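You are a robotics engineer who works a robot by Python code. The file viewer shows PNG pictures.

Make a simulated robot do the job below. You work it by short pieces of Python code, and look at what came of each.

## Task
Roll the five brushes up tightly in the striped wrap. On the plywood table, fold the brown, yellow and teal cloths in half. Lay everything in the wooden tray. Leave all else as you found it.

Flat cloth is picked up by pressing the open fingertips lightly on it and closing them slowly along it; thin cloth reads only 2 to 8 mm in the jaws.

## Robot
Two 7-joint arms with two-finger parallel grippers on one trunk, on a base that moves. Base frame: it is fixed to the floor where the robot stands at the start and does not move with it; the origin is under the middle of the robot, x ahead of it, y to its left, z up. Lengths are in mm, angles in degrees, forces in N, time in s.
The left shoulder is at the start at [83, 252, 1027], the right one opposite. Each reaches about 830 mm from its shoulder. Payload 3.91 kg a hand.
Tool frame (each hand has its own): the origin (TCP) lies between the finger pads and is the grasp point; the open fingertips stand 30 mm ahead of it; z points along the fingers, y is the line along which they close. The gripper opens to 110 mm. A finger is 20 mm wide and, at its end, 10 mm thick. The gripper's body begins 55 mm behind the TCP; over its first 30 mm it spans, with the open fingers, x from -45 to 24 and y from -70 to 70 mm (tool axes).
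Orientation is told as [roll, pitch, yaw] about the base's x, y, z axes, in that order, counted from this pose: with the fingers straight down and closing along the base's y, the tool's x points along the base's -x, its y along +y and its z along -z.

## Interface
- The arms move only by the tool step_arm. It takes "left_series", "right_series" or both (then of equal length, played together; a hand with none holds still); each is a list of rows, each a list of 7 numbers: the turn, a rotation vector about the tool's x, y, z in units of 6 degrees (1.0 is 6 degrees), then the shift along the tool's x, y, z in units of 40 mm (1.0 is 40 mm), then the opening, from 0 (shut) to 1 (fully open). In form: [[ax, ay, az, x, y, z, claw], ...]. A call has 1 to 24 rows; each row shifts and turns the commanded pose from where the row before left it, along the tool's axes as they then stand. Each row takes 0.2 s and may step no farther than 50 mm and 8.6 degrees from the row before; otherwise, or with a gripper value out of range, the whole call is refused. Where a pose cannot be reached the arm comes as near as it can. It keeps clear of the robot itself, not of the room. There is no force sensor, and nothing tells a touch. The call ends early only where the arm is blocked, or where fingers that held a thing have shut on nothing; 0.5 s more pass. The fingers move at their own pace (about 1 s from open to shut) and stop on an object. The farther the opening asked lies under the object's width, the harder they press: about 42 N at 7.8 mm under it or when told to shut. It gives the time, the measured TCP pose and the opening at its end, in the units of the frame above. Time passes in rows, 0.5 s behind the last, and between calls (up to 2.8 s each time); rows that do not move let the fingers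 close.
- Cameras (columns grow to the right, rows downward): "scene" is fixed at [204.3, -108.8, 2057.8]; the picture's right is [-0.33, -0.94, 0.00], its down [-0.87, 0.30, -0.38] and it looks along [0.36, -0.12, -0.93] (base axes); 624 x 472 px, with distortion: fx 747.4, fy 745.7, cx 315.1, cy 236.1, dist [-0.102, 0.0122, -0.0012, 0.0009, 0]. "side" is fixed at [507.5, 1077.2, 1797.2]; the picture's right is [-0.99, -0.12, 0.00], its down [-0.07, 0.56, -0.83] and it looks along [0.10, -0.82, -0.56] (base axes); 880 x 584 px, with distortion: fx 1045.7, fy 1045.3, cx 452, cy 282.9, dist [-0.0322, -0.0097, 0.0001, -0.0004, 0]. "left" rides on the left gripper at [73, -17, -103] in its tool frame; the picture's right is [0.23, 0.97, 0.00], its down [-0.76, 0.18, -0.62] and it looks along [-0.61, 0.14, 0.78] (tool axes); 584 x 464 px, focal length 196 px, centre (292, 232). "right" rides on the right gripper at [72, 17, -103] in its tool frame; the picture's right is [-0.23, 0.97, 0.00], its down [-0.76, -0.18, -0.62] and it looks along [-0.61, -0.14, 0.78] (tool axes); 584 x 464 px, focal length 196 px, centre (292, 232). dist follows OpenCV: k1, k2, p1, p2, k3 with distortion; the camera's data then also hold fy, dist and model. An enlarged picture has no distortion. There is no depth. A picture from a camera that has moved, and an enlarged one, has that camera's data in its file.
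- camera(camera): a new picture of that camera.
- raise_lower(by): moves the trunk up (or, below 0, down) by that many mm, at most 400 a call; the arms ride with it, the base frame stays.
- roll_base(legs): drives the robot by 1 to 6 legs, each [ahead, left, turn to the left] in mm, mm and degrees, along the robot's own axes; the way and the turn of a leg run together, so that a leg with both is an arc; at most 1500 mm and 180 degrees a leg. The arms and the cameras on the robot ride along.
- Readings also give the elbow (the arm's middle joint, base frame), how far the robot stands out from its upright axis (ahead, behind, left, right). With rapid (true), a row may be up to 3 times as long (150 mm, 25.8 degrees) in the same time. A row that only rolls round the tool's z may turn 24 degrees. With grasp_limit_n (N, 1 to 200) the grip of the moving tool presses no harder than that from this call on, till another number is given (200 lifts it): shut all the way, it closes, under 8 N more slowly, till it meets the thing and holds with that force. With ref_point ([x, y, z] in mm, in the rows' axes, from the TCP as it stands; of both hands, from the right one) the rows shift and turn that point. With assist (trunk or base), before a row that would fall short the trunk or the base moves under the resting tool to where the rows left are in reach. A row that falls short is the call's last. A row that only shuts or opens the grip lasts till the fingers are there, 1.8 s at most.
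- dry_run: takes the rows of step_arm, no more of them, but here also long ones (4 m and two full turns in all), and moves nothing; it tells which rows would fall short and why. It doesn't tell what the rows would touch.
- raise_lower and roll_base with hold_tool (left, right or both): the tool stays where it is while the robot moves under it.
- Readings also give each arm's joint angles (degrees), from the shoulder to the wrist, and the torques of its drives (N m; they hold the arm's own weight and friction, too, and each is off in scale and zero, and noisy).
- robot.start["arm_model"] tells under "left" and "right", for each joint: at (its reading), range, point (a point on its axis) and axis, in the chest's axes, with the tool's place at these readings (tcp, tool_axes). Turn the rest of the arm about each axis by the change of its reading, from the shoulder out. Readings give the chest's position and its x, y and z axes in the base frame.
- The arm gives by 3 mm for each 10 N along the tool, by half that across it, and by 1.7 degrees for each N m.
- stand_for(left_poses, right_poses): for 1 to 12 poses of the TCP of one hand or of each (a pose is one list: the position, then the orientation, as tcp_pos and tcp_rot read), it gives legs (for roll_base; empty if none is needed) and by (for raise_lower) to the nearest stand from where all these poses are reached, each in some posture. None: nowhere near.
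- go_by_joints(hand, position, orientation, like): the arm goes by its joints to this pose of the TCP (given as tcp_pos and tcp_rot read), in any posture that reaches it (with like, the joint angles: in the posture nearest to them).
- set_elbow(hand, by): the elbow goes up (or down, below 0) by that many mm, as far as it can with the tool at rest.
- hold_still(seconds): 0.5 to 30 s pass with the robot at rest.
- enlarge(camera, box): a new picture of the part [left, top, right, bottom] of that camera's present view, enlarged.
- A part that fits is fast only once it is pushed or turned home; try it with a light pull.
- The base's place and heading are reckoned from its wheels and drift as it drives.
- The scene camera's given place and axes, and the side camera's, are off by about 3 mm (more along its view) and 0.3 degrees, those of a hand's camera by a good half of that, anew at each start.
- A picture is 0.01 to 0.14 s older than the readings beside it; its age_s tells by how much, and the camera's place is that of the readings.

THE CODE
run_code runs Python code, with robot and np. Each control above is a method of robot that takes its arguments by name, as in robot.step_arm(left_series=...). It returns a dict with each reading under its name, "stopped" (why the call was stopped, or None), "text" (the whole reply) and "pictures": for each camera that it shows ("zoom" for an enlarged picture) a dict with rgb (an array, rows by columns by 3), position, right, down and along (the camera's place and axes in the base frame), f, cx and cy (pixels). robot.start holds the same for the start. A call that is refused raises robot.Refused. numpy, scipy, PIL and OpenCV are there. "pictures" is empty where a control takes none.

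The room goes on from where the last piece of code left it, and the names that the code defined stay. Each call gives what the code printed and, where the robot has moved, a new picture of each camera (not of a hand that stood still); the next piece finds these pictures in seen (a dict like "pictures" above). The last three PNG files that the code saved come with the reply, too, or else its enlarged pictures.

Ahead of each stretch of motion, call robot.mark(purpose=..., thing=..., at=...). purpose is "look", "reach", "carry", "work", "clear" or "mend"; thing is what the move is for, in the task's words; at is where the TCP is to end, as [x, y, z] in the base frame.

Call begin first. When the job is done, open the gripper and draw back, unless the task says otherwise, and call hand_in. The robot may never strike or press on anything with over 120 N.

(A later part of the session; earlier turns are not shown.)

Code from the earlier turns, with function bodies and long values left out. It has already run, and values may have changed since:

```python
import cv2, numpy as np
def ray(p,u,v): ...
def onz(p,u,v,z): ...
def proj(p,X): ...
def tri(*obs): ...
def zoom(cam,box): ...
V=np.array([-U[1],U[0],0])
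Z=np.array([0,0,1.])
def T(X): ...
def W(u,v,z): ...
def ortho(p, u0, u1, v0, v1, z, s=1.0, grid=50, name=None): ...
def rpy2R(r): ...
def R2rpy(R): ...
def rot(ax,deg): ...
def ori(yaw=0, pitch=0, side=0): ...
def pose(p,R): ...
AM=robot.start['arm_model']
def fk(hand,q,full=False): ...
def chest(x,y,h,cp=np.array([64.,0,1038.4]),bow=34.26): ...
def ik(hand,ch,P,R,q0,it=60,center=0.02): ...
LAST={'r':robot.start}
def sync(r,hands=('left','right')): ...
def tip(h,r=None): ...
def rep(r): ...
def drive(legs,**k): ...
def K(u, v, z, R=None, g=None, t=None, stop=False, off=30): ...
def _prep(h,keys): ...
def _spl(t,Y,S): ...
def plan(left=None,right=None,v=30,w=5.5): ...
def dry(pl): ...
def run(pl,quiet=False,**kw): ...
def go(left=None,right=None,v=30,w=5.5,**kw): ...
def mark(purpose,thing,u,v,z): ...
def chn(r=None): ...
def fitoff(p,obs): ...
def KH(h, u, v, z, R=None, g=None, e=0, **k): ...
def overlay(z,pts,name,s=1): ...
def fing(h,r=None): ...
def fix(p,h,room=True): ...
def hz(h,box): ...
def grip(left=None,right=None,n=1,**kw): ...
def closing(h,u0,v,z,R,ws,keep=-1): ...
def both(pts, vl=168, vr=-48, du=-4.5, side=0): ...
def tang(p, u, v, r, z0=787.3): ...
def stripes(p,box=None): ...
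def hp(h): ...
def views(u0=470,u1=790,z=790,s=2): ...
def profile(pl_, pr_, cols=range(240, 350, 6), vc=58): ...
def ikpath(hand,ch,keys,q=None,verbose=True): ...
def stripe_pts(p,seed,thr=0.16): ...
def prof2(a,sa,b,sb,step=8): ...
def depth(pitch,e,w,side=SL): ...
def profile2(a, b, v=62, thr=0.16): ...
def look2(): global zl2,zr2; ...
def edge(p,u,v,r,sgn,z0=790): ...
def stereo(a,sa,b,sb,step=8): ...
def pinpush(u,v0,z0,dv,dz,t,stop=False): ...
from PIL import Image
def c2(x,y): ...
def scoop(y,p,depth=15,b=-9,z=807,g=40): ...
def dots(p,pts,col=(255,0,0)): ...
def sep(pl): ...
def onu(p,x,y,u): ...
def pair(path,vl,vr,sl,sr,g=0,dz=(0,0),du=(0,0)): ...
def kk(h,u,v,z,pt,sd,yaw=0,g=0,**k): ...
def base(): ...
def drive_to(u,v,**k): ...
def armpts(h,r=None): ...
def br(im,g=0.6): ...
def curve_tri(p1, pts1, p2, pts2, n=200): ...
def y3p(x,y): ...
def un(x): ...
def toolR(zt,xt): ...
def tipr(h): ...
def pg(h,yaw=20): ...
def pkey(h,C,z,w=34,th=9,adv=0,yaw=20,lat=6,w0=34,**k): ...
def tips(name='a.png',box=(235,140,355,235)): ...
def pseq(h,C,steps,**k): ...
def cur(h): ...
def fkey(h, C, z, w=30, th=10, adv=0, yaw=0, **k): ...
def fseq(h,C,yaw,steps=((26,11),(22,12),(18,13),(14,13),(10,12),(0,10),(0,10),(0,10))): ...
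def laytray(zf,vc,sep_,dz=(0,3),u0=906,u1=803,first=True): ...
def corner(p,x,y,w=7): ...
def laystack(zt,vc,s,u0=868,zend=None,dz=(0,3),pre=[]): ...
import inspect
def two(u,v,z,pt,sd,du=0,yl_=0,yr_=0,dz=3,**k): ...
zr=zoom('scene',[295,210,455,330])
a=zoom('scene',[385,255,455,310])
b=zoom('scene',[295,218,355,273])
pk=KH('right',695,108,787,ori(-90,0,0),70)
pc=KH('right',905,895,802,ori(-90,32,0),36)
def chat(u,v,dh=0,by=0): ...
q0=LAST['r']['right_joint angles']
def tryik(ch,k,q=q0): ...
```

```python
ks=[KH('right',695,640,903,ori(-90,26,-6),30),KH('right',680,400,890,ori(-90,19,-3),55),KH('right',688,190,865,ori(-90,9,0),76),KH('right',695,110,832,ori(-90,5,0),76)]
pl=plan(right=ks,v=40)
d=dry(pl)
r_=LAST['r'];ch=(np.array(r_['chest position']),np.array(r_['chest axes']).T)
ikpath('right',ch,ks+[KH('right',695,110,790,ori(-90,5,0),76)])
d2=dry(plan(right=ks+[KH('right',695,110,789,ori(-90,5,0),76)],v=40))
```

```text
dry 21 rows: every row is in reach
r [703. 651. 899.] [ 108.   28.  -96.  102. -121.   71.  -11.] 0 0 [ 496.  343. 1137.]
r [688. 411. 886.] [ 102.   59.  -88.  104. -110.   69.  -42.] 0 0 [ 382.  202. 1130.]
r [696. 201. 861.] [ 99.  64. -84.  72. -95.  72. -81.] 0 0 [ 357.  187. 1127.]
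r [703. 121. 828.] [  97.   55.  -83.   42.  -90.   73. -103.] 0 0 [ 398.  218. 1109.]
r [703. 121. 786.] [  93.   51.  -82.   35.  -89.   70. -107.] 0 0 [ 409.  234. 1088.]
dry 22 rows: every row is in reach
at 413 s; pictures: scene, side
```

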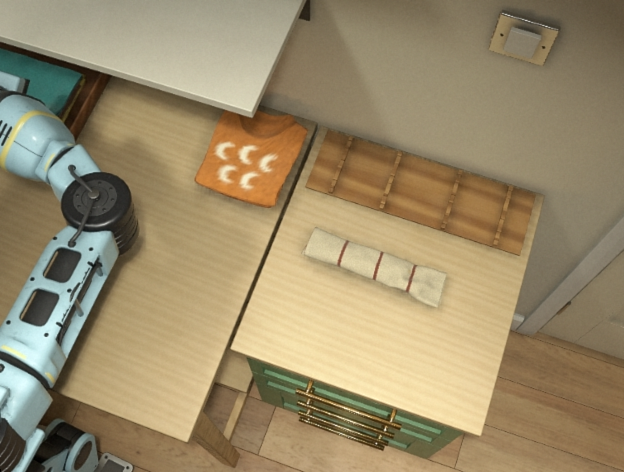

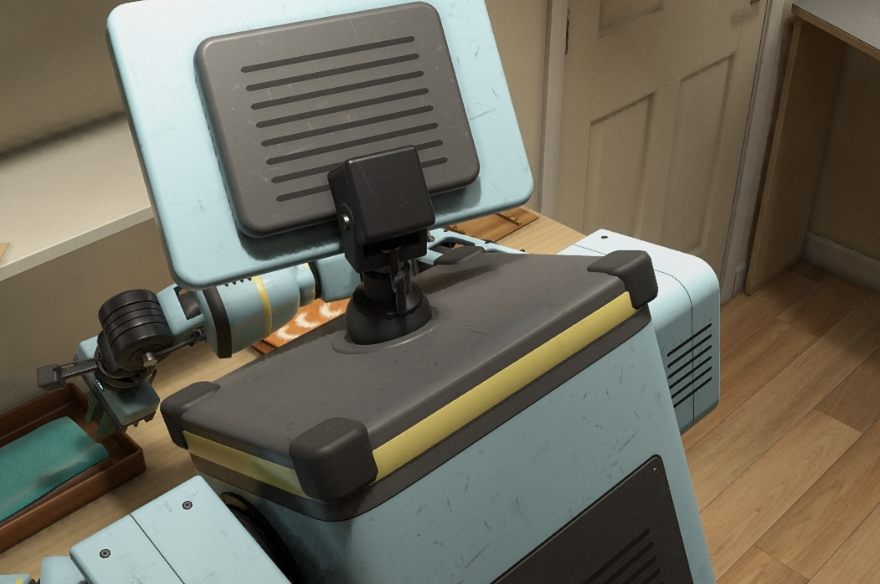

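```python
mark('reach','roll of brushes in the striped wrap',695,110,818)
run(pl)
r=hz('right',[170,40,430,280]);Image.fromarray(br(r['rgb'],.9)).save('a.png')
zr2=zoom('scene',[295,210,455,330]);Image.fromarray(br(zr2['rgb'],.9)).save('b.png')
print(tipr('right'))
```

```text
left tip [ 724.3 1053.7  899.2] w 15.4 err [-0.7  0.1 -0.1] [-0.  -0.2  0.1] elb [ 382. 1249. 1202.] q [129, 59, -124, 102, -105, 42, -40]
right tip [703.1 122.6 828.5] w 75.9 err [0.2 1.7 0.8] [ 0.3  0.1 -0.2] elb [ 400.  218. 1117.] q [100, 55, -90, 42, -85, 72, -103]
t 417.3 chest [ 171.7  725.  1176.1]
(array([695.1, 111.8, 832.8]), array([[ 0. ,  1. ,  0. ],
       [ 1. , -0. ,  0.1],
       [ 0.1,  0. , -1. ]]), 75.9)
at 417 s; pictures: scene, right, side, a.png, b.png
```

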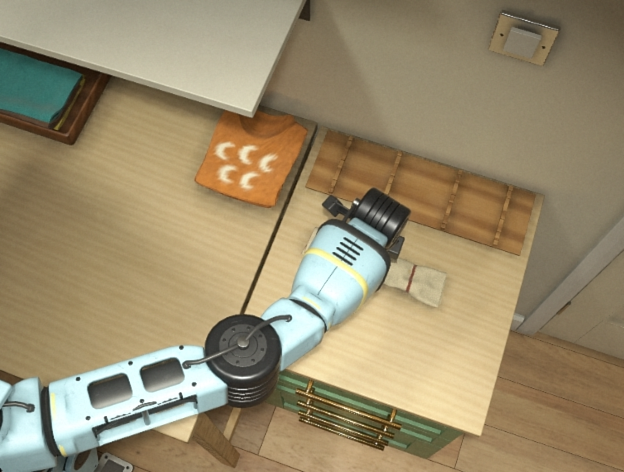

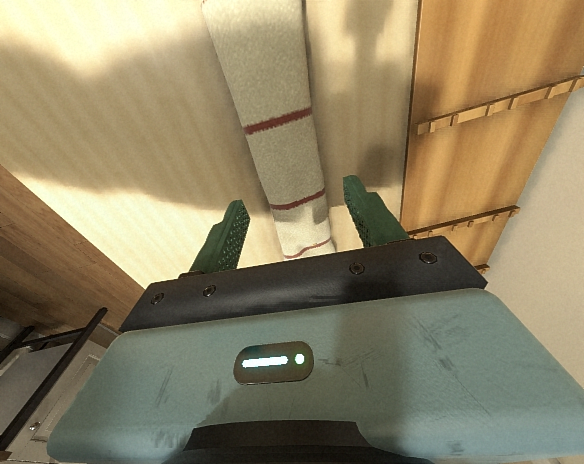

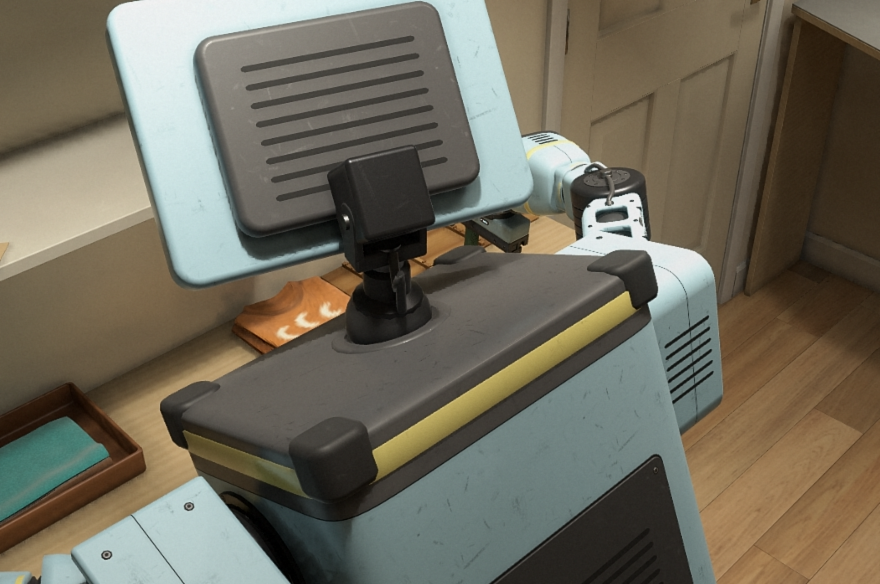

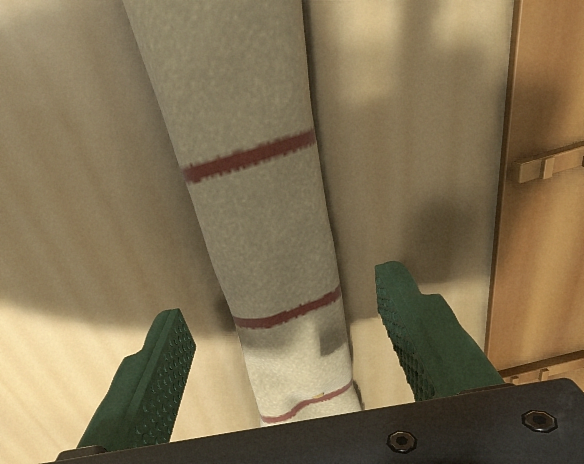

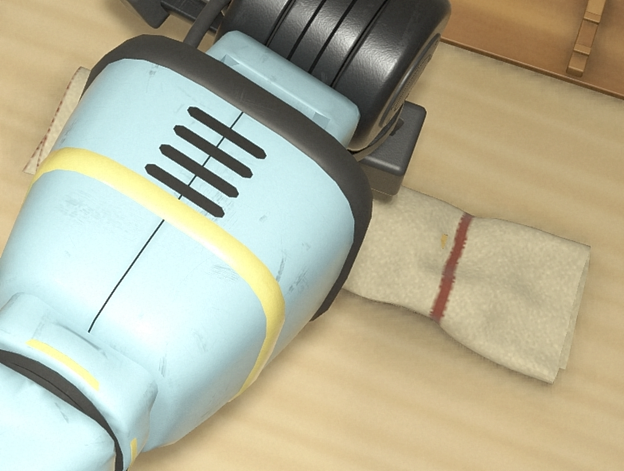

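```python
R_=hp('right')
i1=ortho(R_,640,860,-40,260,800,2.4,20);i2=ortho(zr,640,860,-40,260,800,2.4,20)
Image.fromarray(np.hstack([i1,i2])).save('a.png')
for p_ in [(184,176),(315,138),(233,322),(340,293)]:print(T(onz(r,*p_,798)).round(1))
# rack pegs / edge as height check
zk=zoom('scene',[295,115,455,235]);Image.fromarray(np.hstack([ortho(R_,780,900,40,260,790,3,20),ortho(zk,780,900,40,260,790,3,20)])).save('b.png')
```

```text
[671.6 160.9 798. ]
[724.8 161.1 798. ]
[670.5  92.6 798. ]
[725.7  93.7 798. ]
at 417 s; pictures: a.png, b.png
```

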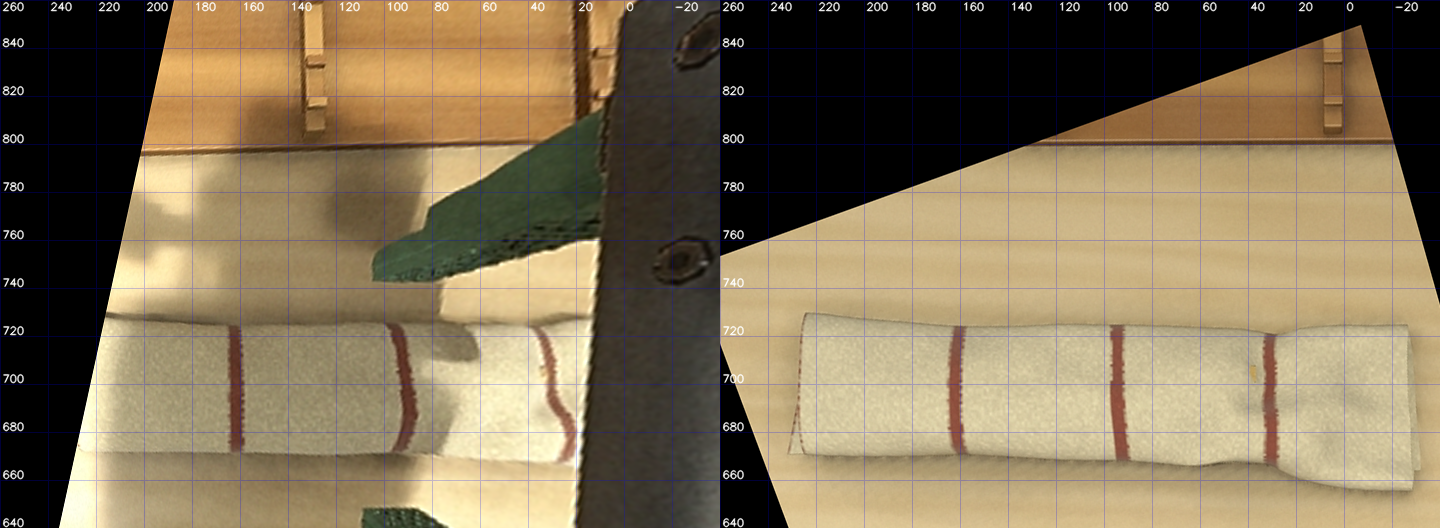

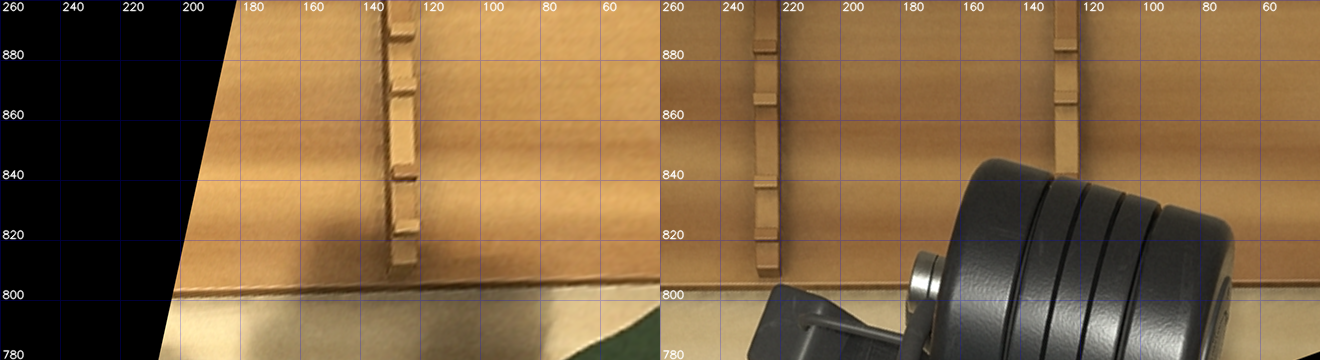

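```python
VG=112
ks=[KH('right',698,VG,806,ori(-90,3.5,0),72,t=2),KH('right',698,VG,790.3,ori(-90,3,0),68,t=2,stop=True)]
cl_=[KH('right',698,VG,789.9,ori(-90,3,0),56,t=2),KH('right',698,VG,789.5,ori(-90,3,0),42,t=4)]
pl=plan(right=ks+cl_)
d=dry(pl)
if 'every row' in d['text']:
    run(pl,grasp_limit_n=5)
    r=hz('right',[170,40,430,280]);Image.fromarray(br(r['rgb'],.9)).save('a.png')
    zr2=zoom('scene',[295,210,455,330]);Image.fromarray(br(zr2['rgb'],.9)).save('b.png')
```

```text
dry 10 rows: every row is in reach
left tip [ 724.2 1053.7  899.3] w 15.4 err [-0.9  0.1  0. ] [-0.1 -0.2  0.1] elb [ 382. 1249. 1202.] q [129, 59, -124, 102, -105, 42, -40]
right tip [706.1 123.9 786.8] w 42.1 err [-0.   1.2  1.6] [-0.2 -0.3 -0.1] elb [ 424.  248. 1093.] q [96, 47, -90, 30, -84, 70, -109]
t 425.0 chest [ 171.5  725.  1176.1]
at 426 s; pictures: scene, right, side, a.png, b.png
```

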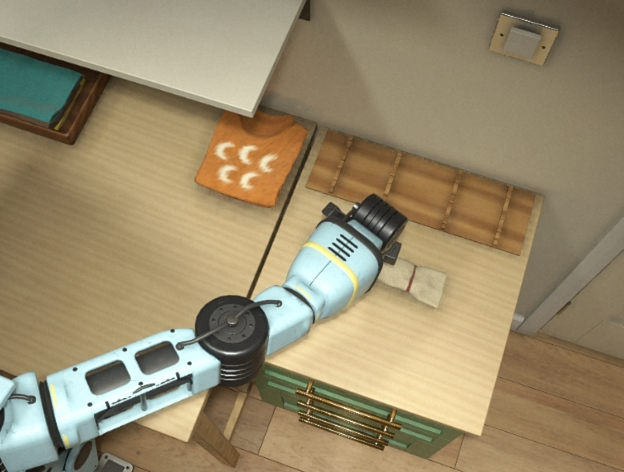

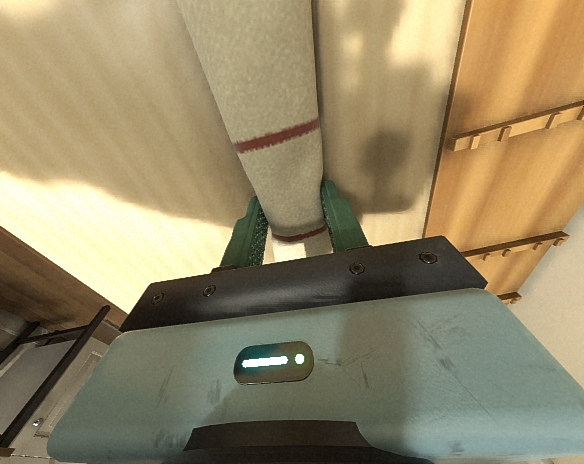

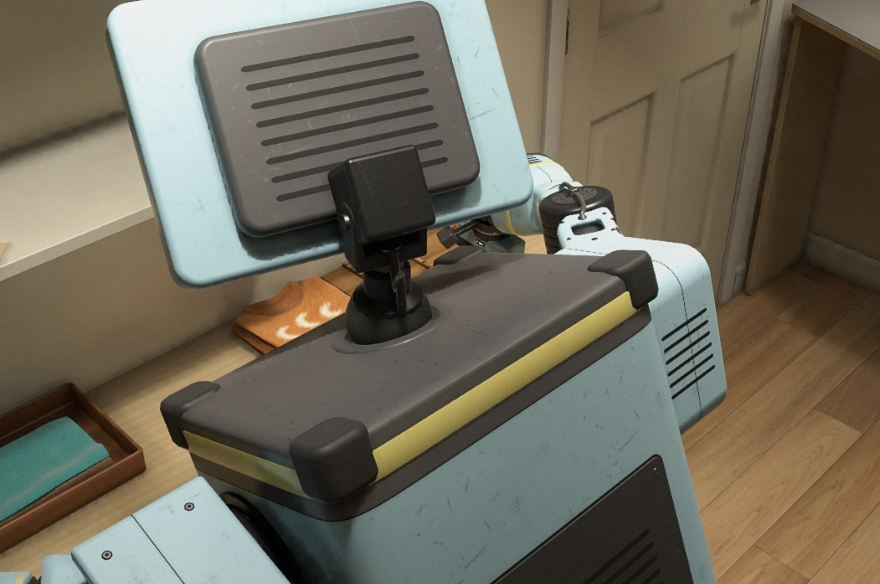

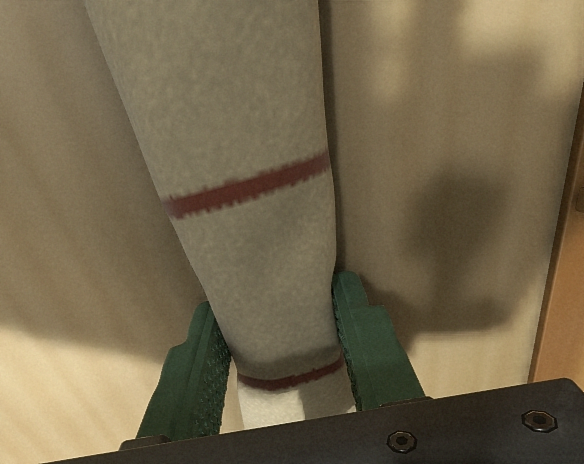

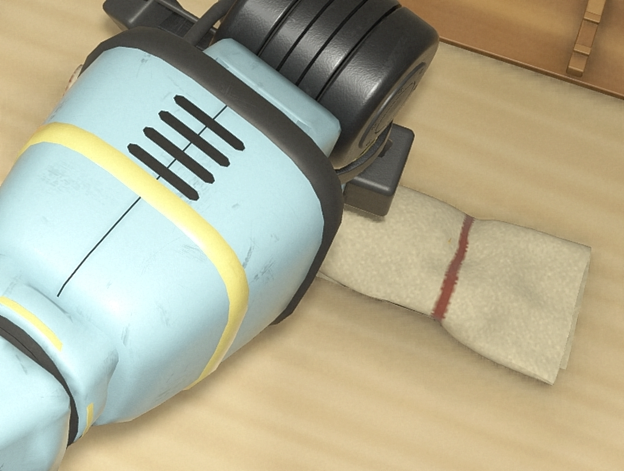

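```python
go(right=[KH('right',698,VG,789.6,ori(-90,3,0),28,t=4),KH('right',698,VG,789.6,ori(-90,3,0),28,t=1)],grasp_limit_n=5)
r=hz('right',[170,40,430,280]);Image.fromarray(br(r['rgb'],.9)).save('a.png')
zr2=zoom('scene',[295,210,455,330]);Image.fromarray(br(zr2['rgb'],.9)).save('b.png')
```

```text
left tip [ 724.  1053.8  899.3] w 15.4 err [-1.1  0.2  0. ] [-0.1 -0.2  0.1] elb [ 382. 1249. 1202.] q [129, 59, -124, 102, -105, 42, -40]
right tip [706.5 124.1 787. ] w 31.7 err [0.3 1.4 1.6] [-0.2 -0.4 -0.1] elb [ 424.  248. 1093.] q [96, 47, -90, 30, -84, 70, -109]
t 431.1 chest [ 171.3  725.1 1176.2]
at 432 s; pictures: scene, right, side, a.png, b.png
```

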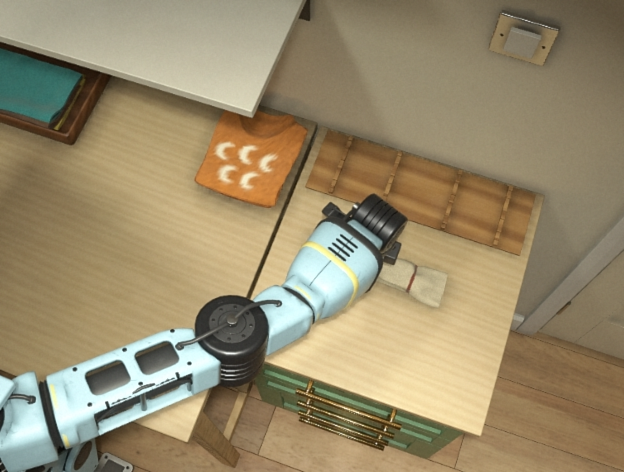

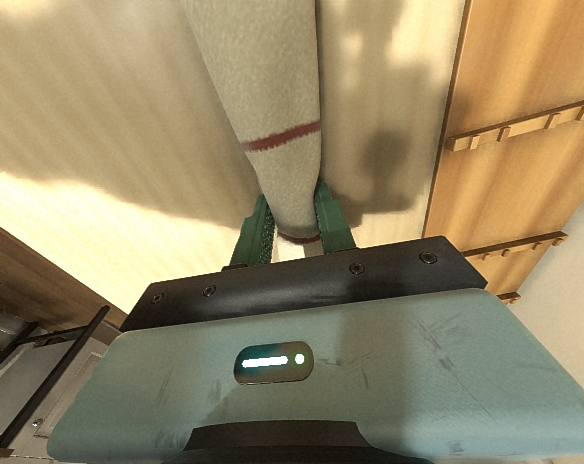

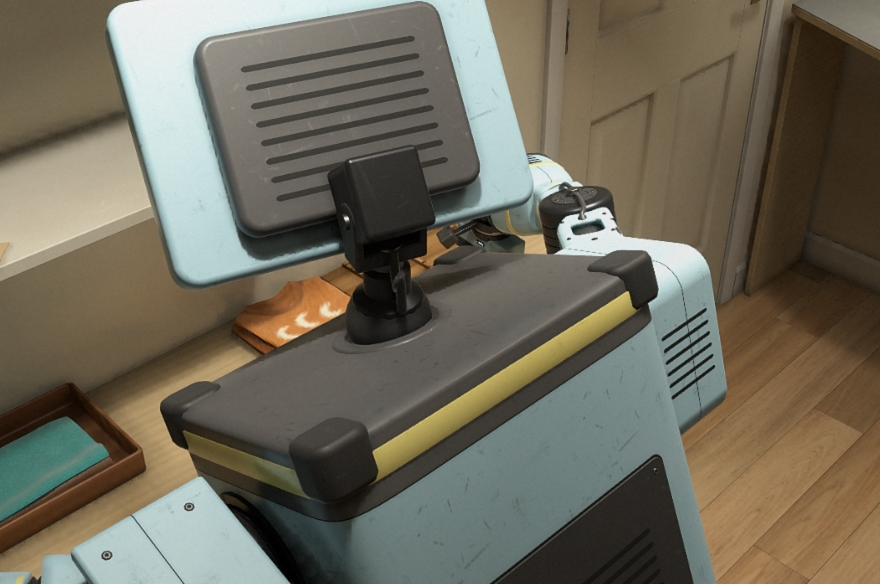

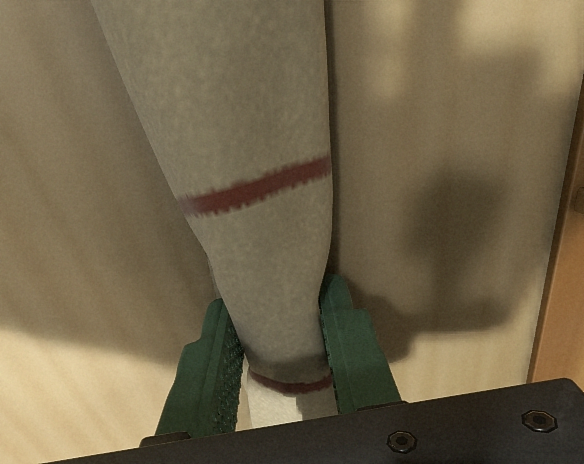

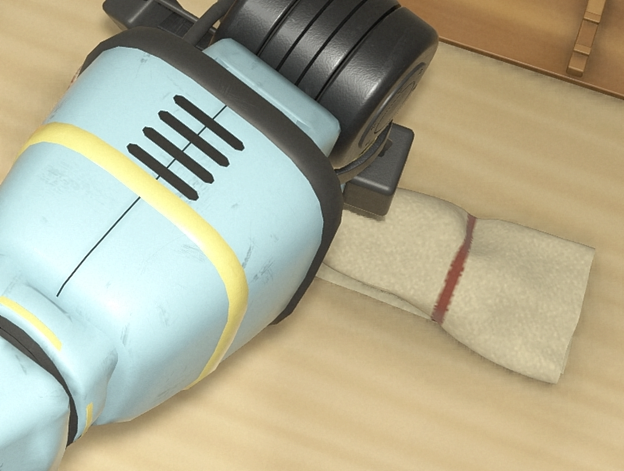

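```python
mark('carry','roll of brushes in the striped wrap',890,900,830)
go(right=[KH('right',698,VG,790.5,ori(-90,3,0),14,t=2),KH('right',696,VG,808,ori(-90,5,0),14,t=3),KH('right',692,VG,845,ori(-90,9,0),14,t=3)],grasp_limit_n=6)
r=hz('right',[170,0,430,280]);Image.fromarray(br(r['rgb'],.9)).save('a.png')
zr2=zoom('scene',[295,210,455,330]);Image.fromarray(br(zr2['rgb'],.9)).save('b.png')
zs2=zoom('side',[420,190,560,290]);Image.fromarray(br(zs2['rgb'],.9)).save('c.png')
```

```text
left tip [ 724.2 1053.7  899.3] w 15.4 err [-0.9  0.1  0. ] [-0.1 -0.2  0.1] elb [ 382. 1249. 1202.] q [129, 59, -124, 102, -105, 42, -40]
right tip [700.8 123.8 842.1] w 15.2 err [0.8 0.9 1.4] [ 0.1 -0.  -0.2] elb [ 373.  198. 1125.] q [100, 60, -89, 52, -87, 69, -99]
t 434.5 chest [ 171.5  724.9 1176.1]
at 436 s; pictures: scene, right, side, a.png, b.png, c.png
```

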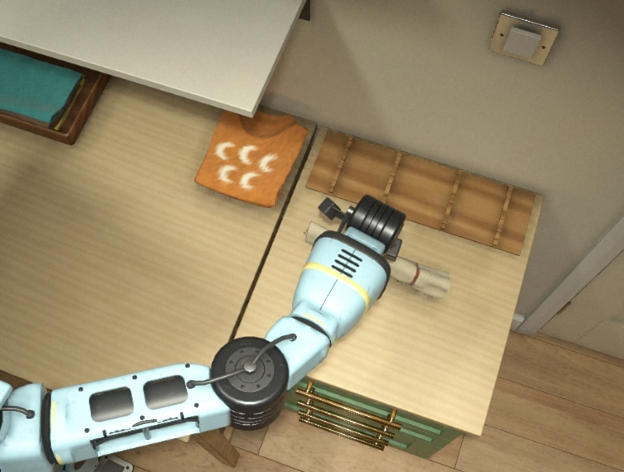

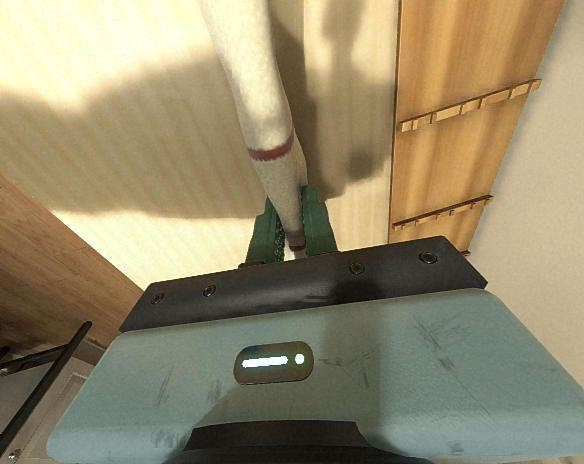

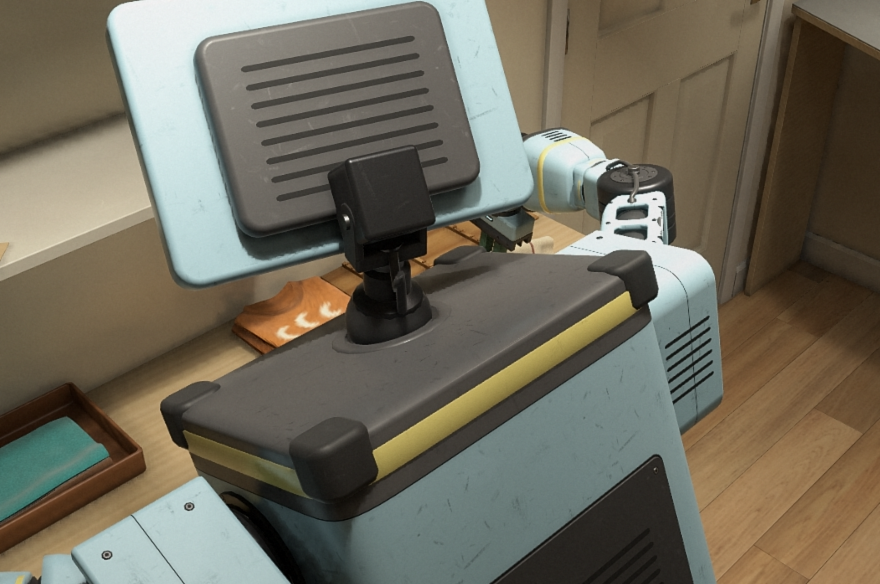

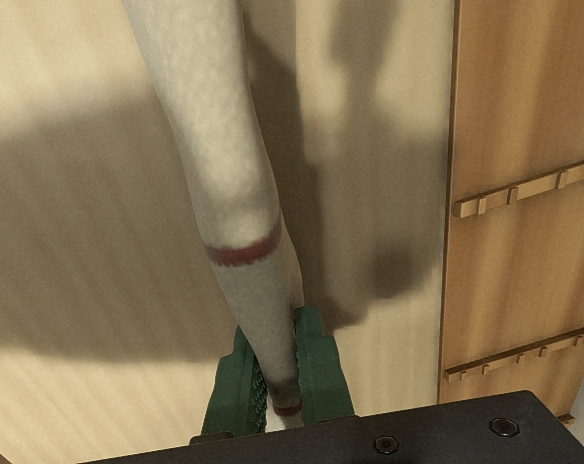

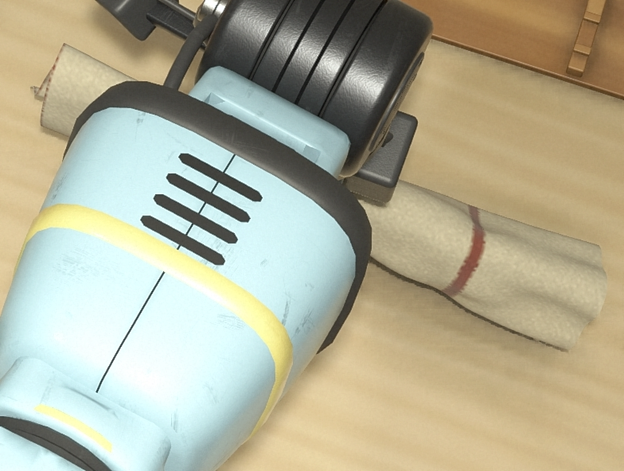

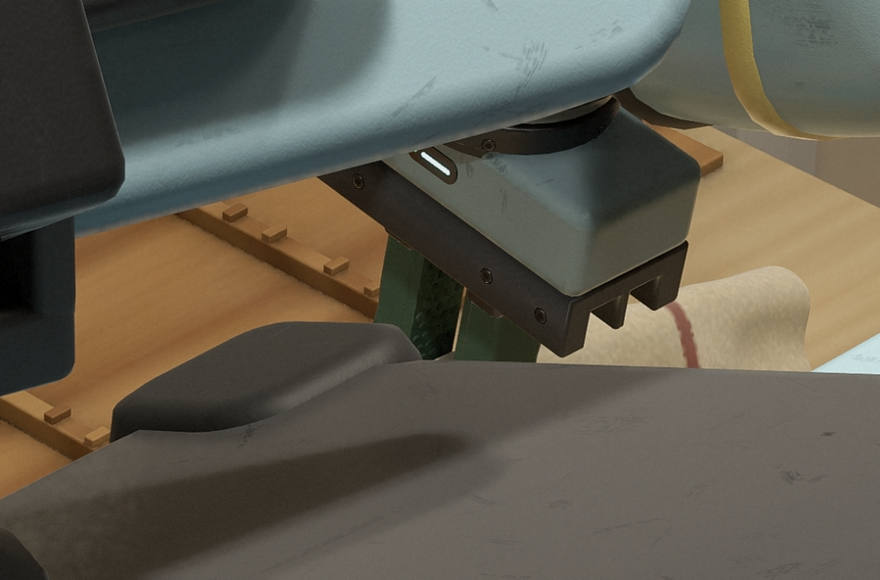

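```python
a=zoom('scene',[385,250,465,315]);b=zoom('scene',[290,208,340,258])
Image.fromarray(np.hstack([br(a['rgb'],1.2),br(b['rgb'],1.2)])).save('a.png')
r=hz('right',[215,130,365,270]);r2=hz('right',[170,0,340,150])
Image.fromarray(np.hstack([br(r['rgb'],.8),br(r2['rgb'],1.1)])).save('b.png')
print(robot.hold_still.__doc__ if False else '')
X,e=tri((zs2,775,266),(zr2,600,250));print(T(X),e)
print([onu(zr2,*p_,uu).round().tolist() for uu in (680,692,705) for p_ in [(567,350),(600,250),(370,260),(65,45),(42,130)]])
```

```text
[699.8 -30.4 850. ] [5.0, 5.0]
[[680.0, -32.0, 781.0], [680.0, -25.0, 912.0], [680.0, 66.0, 811.0], [680.0, 213.0, 942.0], [680.0, 225.0, 835.0], [692.0, -34.0, 747.0], [692.0, -26.0, 882.0], [692.0, 67.0, 778.0], [692.0, 218.0, 912.0], [692.0, 230.0, 803.0], [705.0, -36.0, 710.0], [705.0, -28.0, 849.0], [705.0, 68.0, 742.0], [705.0, 223.0, 880.0], [705.0, 235.0, 768.0]]
at 440 s; pictures: a.png, b.png
```

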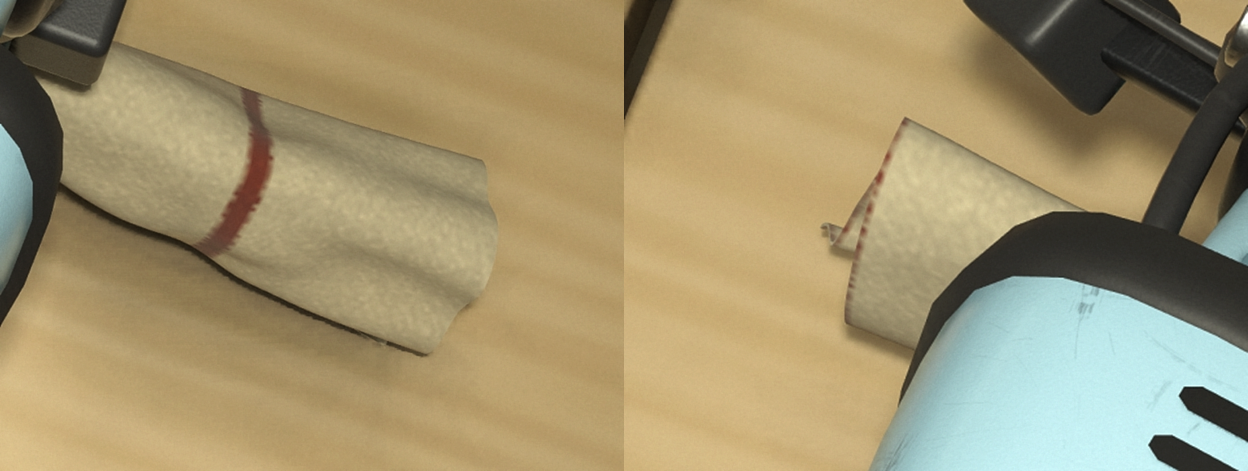

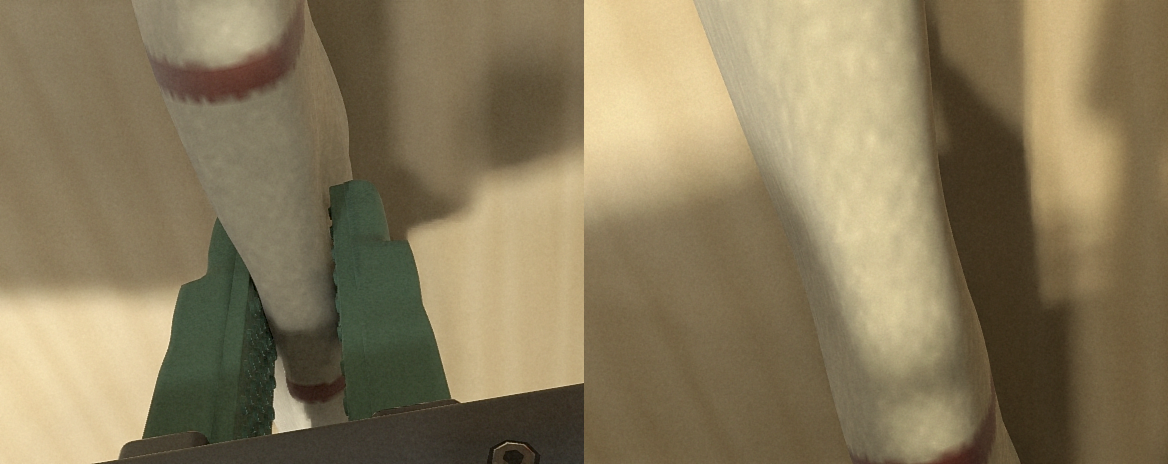

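```python
def onv(p,x,y,v):
    o,d=ray(p,x,y);t=(v-o@V)/(d@V);return T(o+t*d)
for vv_ in (155,161,167):print('stripe3 top',onv(r,225,87,vv_).round(1))
for vv_ in (90,93,96):print('stripe2 top',onv(r,315,393,vv_).round(1))
X,e=tri((zs2,672,305),(a,262,150));print('stripe1 top',T(X),e)
X,e=tri((zs2,775,266),(a,495,215));print('end top',T(X),e)
print('tip',tipr('right')[0])
print('lower edge if on table',[T(onz(a,*p_,788)).round().tolist() for p_ in [(65,188),(200,250),(428,354)]])
print('left end',[onu(b,p_[0]-624,p_[1],uu).round().tolist() for uu in (685,700) for p_ in [(905,118),(847,322),(825,228),(835,248)]])
sc0=robot.camera(camera='scene')['pictures']['scene']
zz1=zoom('scene',[380,265,430,310]);Image.fromarray(br(zz1['rgb'],.7)).save('a.png')
zs3=zoom('side',[490,210,570,270]);Image.fromarray(br(zs3['rgb'],1)).save('b.png')
```

```text
stripe3 top [686.2 155.  867.7]
stripe3 top [686.6 161.  889.6]
stripe3 top [687.1 167.  911.6]
stripe2 top [685.9  90.  874.3]
stripe2 top [686.   93.  877.6]
stripe2 top [686.1  96.  880.9]
stripe1 top [686.7  23.7 863.6] [0.0, 0.0]
end top [696.  -33.4 847.9] [0.2, 0.2]
tip [692.8 113.  846.4]
lower edge if on table [[689.0, 66.0, 788.0], [685.0, 29.0, 788.0], [679.0, -32.0, 788.0]]
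left end [[685.0, 215.0, 932.0], [685.0, 227.0, 826.0], [685.0, 231.0, 869.0], [685.0, 229.0, 861.0], [700.0, 221.0, 895.0], [700.0, 233.0, 786.0], [700.0, 237.0, 830.0], [700.0, 235.0, 822.0]]
at 440 s; pictures: a.png, b.png
```

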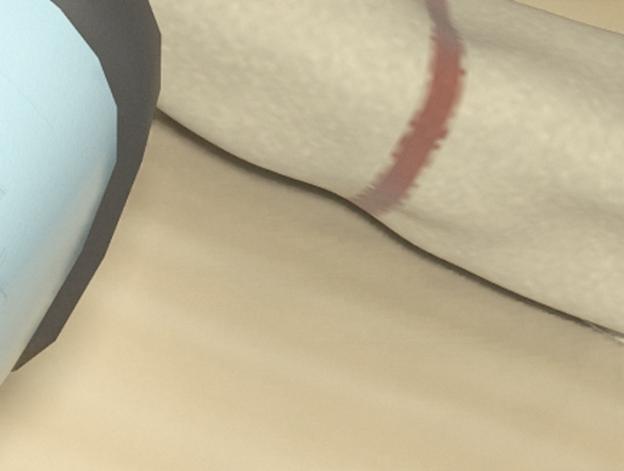

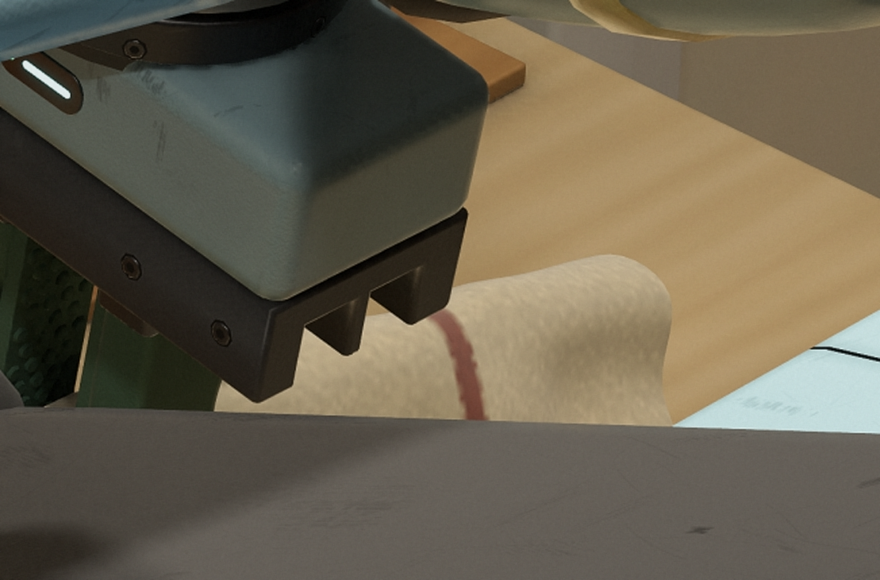

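```python
go(right=[KH('right',692,VG,845,ori(-90,9,0),4,t=3,stop=True),KH('right',690,VG,852,ori(-90,10,9),4,t=3),KH('right',686,VG+6,872,ori(-90,12,10),4,t=3)],grasp_limit_n=12)
r=hz('right',[170,0,430,280]);Image.fromarray(br(r['rgb'],.9)).save('a.png')
zr2=zoom('scene',[285,200,465,335]);Image.fromarray(br(zr2['rgb'],1.1)).save('b.png')
zs2=zoom('side',[440,190,580,290]);Image.fromarray(br(zs2['rgb'],.9)).save('c.png')
```

```text
left tip [ 724.  1053.7  899.3] w 15.4 err [-1.   0.1  0. ] [-0.1 -0.2  0.1] elb [ 382. 1249. 1202.] q [129, 59, -124, 102, -105, 42, -40]
right tip [694.7 129.7 869. ] w 14.3 err [0.7 1.  1.3] [-0.3 -0.   0. ] elb [ 348.  180. 1141.] q [104, 66, -92, 70, -102, 68, -82]
t 442.8 chest [ 171.5  725.  1176.1]
at 443 s; pictures: scene, right, side, a.png, b.png, c.png
```

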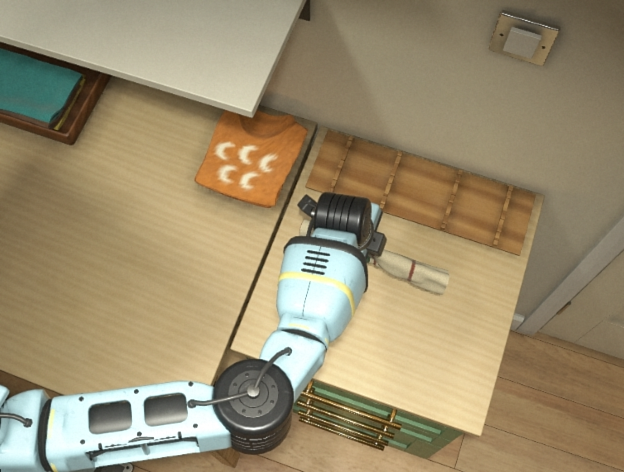

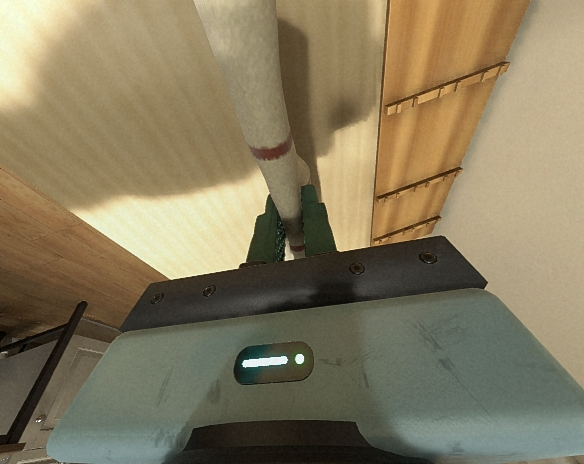

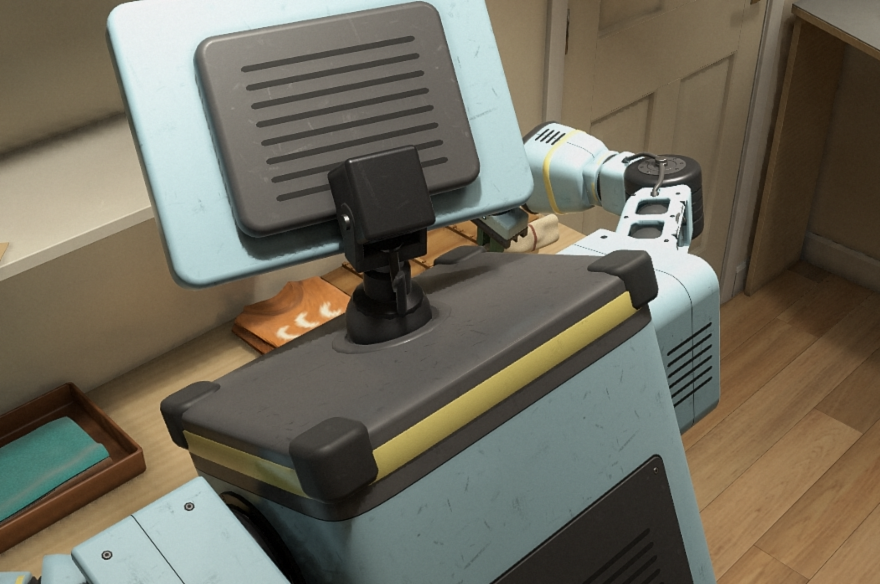

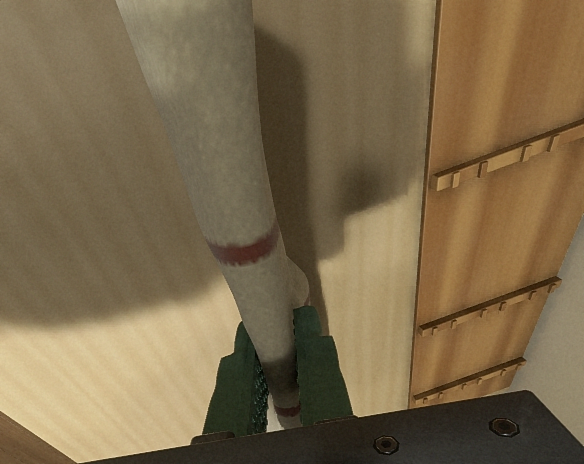

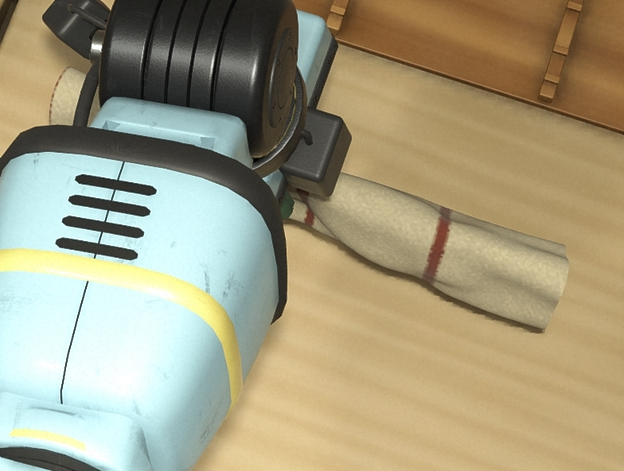

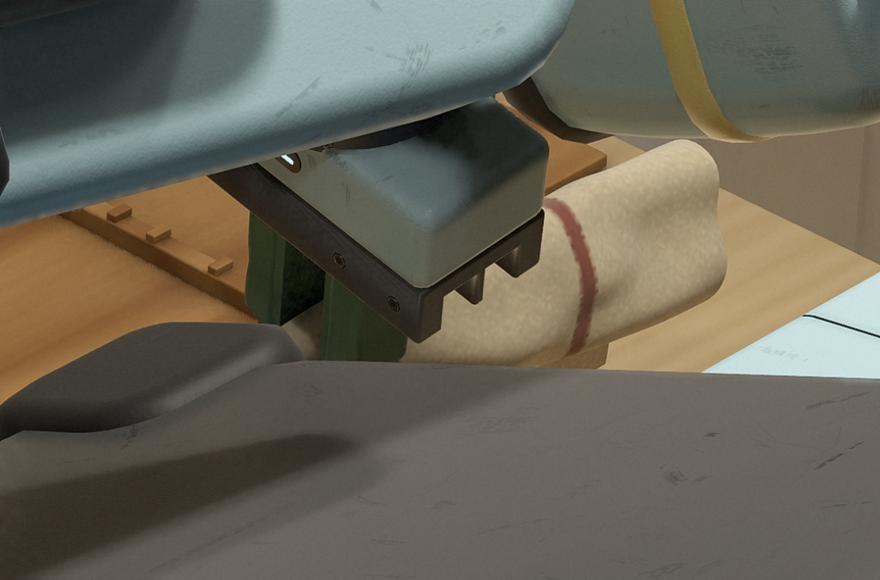

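```python
print('tip',tipr('right')[0])
X,e=tri((zs2,690,141),(zr2,567,260));print('end top',T(X),e)
X,e=tri((zs2,555,200),(zr2,443,220));print('stripe1 top',T(X),e)
X,e=tri((zs2,718,290),(zr2,544,331));print('end bottom',T(X),e)
X,e=tri((zs2,570,354),(zr2,428,281));print('stripe1 bottom',T(X),e)
print('tail',[onu(zs2,604,367,uu).round().tolist() for uu in (690,700,710)],[onu(zs2,607,345,uu).round().tolist() for uu in (690,700,710)])
print('stripe3 top',[onv(r,243,253,vv_).round(1).tolist() for vv_ in (165,170,175)])
a=zoom('scene',[355,235,455,310]);b=zoom('scene',[285,205,335,255]);zs3=zoom('side',[495,205,575,265])
Image.fromarray(np.hstack([br(a['rgb'],1.2),br(b['rgb'],1.2)])).save('a.png');Image.fromarray(zs3['rgb']).save('b.png')
r3=hz('right',[240,120,350,270]);Image.fromarray(br(r3['rgb'],.7)).save('c.png')
```

```text
tip [686.7 118.9 873.3]
end top [682.1 -25.7 900.6] [0.8, 0.8]
stripe1 top [679.1  35.8 907.8] [0.4, 0.4]
end bottom [664.1 -26.4 855.7] [2.8, 2.8]
stripe1 bottom [668.1  34.4 858.9] [2.6, 2.6]
tail [[690.0, -3.0, 829.0], [700.0, -15.0, 819.0], [710.0, -27.0, 809.0]] [[690.0, -4.0, 836.0], [700.0, -16.0, 826.0], [710.0, -28.0, 816.0]]
stripe3 top [[681.6, 165.0, 883.7], [681.2, 170.0, 894.6], [680.9, 175.0, 905.5]]
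at 443 s; pictures: a.png, b.png, c.png
```

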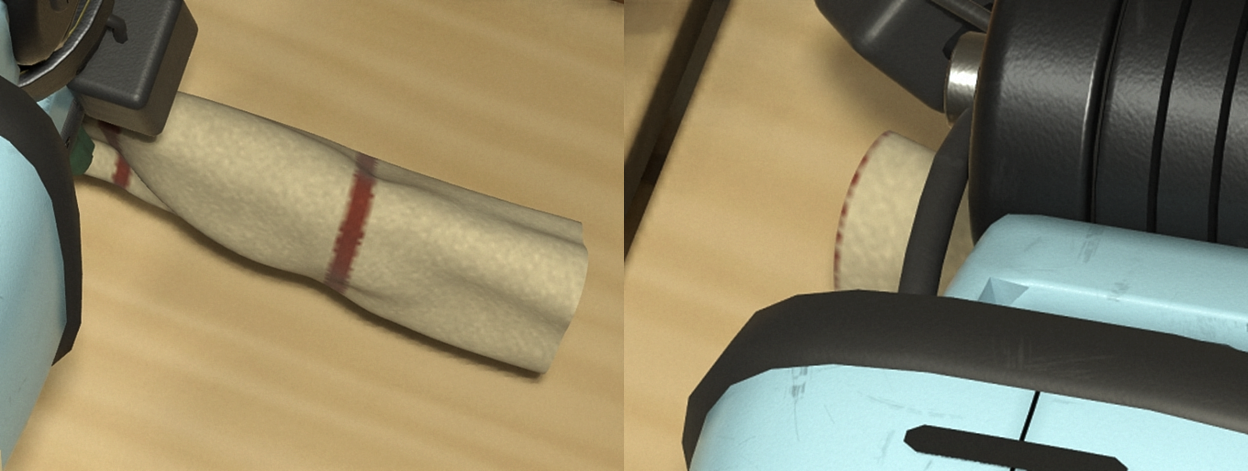

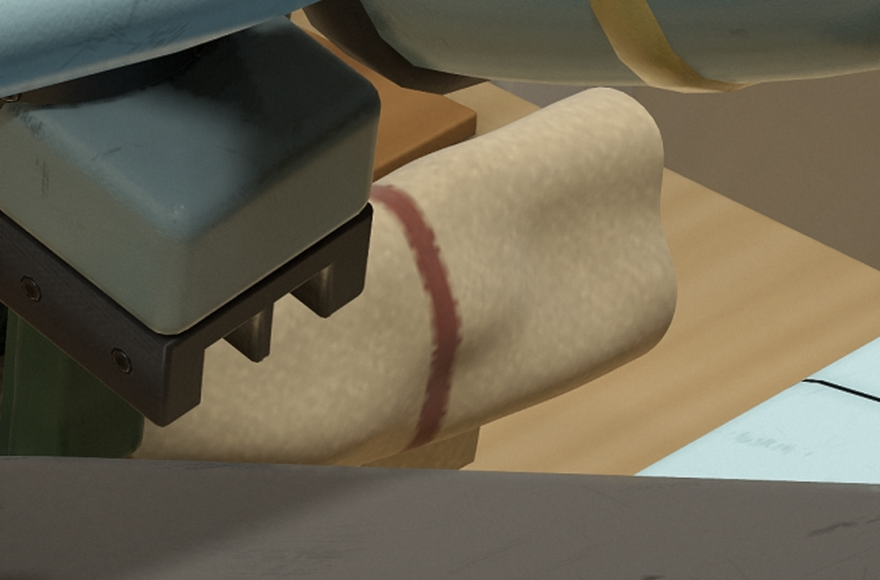

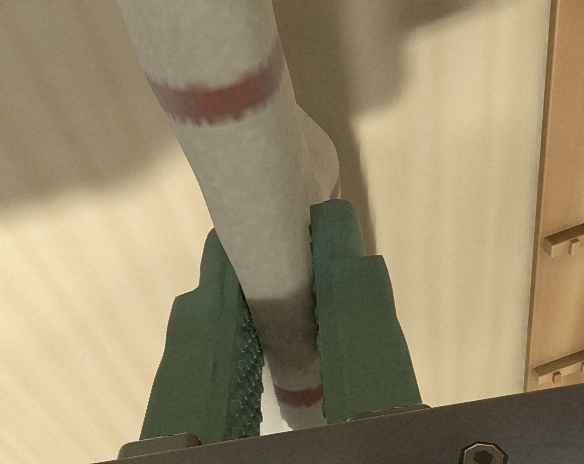

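```python
q0=[104,10,-95,80,-120,70,-20]
for (bu,bv,dh) in ((136,820,33),(136,800,35),(136,850,28),(136,830,30)):
    print(bu,bv,dh)
    for (u_,v_,z_,pt) in ((902,915,812,24),(820,915,885,27),(690,860,912,24)):
        print('   ',tryik(chat(bu,bv,dh),KH('right',u_,v_,z_,ori(-90,pt,10)),q0))
r_=LAST['r'];ch=(np.array(r_['chest position']),np.array(r_['chest axes']).T)
for (u_,v_,z_,pt) in ((606,896,930,29),(640,860,920,29),(620,930,900,20)):
    ikpath('left',ch,[KH('left',u_,v_,z_,ori(90,pt,8))])
ks=[KH('right',660,220,895,ori(-98,15,10)),KH('right',600,380,908,ori(-116,20,10))]
def Ry(dy,pt,sd):return rot(Z,dy)@ori(-90,pt,sd)
ikpath('right',ch,[KH('right',655,215,895,Ry(-8,15,10)),KH('right',610,330,908,Ry(-22,19,10)),KH('right',590,420,912,Ry(-33,22,10))])
a_=np.radians(33)
for p_ in ((590,420),(640,860),(606,896)):
    x_,y_=p_[0]-136,p_[1]-726;print(p_,'->',round(136+x_*np.cos(a_)-y_*np.sin(a_)),round(820+x_*np.sin(a_)+y_*np.cos(a_)))
```

```text
136 820 33
    ([102, 19, -101, 40, -113, 69, -24], 0, 0, [627.0, 742.0, 1097.0])
    ([112, 31, -105, 79, -116, 82, -2], 0, 0, [650.0, 677.0, 1153.0])
    ([119, 42, -108, 113, -112, 92, 18], 0, 0, [651.0, 613.0, 1184.0])
136 800 35
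    ([102, 19, -100, 39, -113, 69, -24], 0, 0, [629.0, 740.0, 1096.0])
    ([113, 31, -105, 77, -116, 82, -1], 0, 0, [654.0, 676.0, 1154.0])
    ([119, 41, -108, 112, -111, 92, 19], 0, 0, [658.0, 615.0, 1185.0])
136 850 28
    ([102, 14, -100, 36, -113, 67, -29], 0, 0, [610.0, 758.0, 1094.0])
    ([112, 28, -105, 77, -116, 81, -4], 0, 0, [634.0, 681.0, 1153.0])
    ([119, 40, -107, 113, -113, 90, 15], 0, 0, [633.0, 611.0, 1184.0])
136 830 30
    ([102, 14, -100, 34, -113, 68, -28], 0, 0, [613.0, 755.0, 1094.0])
    ([112, 28, -105, 76, -116, 81, -3], 0, 0, [640.0, 680.0, 1153.0])
    ([119, 39, -108, 112, -112, 91, 17], 0, 0, [641.0, 612.0, 1185.0])
l [605. 916. 924.] [ 107.   56.  -93.  132. -126.   72.  -10.] 0 0 [ 399. 1237. 1142.]
l [639. 880. 914.] [ 108.   47.  -96.  124. -126.   71.   -9.] 0 0 [ 437. 1201. 1141.]
l [619. 950. 894.] [ 105.   58.  -93.  123. -115.   68.  -23.] 0 0 [ 389. 1244. 1137.]
r [663. 226. 891.] [ 102.   71.  -86.   96. -112.   76.  -52.] 0 0 [ 325.  169. 1141.]
r [618. 341. 904.] [ 106.   65.  -92.  116. -118.   88.  -13.] 0 0 [ 353.  183. 1146.]
r [598. 431. 908.] [ 117.   51. -105.  121. -113.   94.   17.] 0 0 [ 422.  234. 1172.]
(590, 420) -> 683 811
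(640, 860) -> 486 1207
(606, 896) -> 438 1219
at 443 s; pictures: none, as the robot has not moved
```

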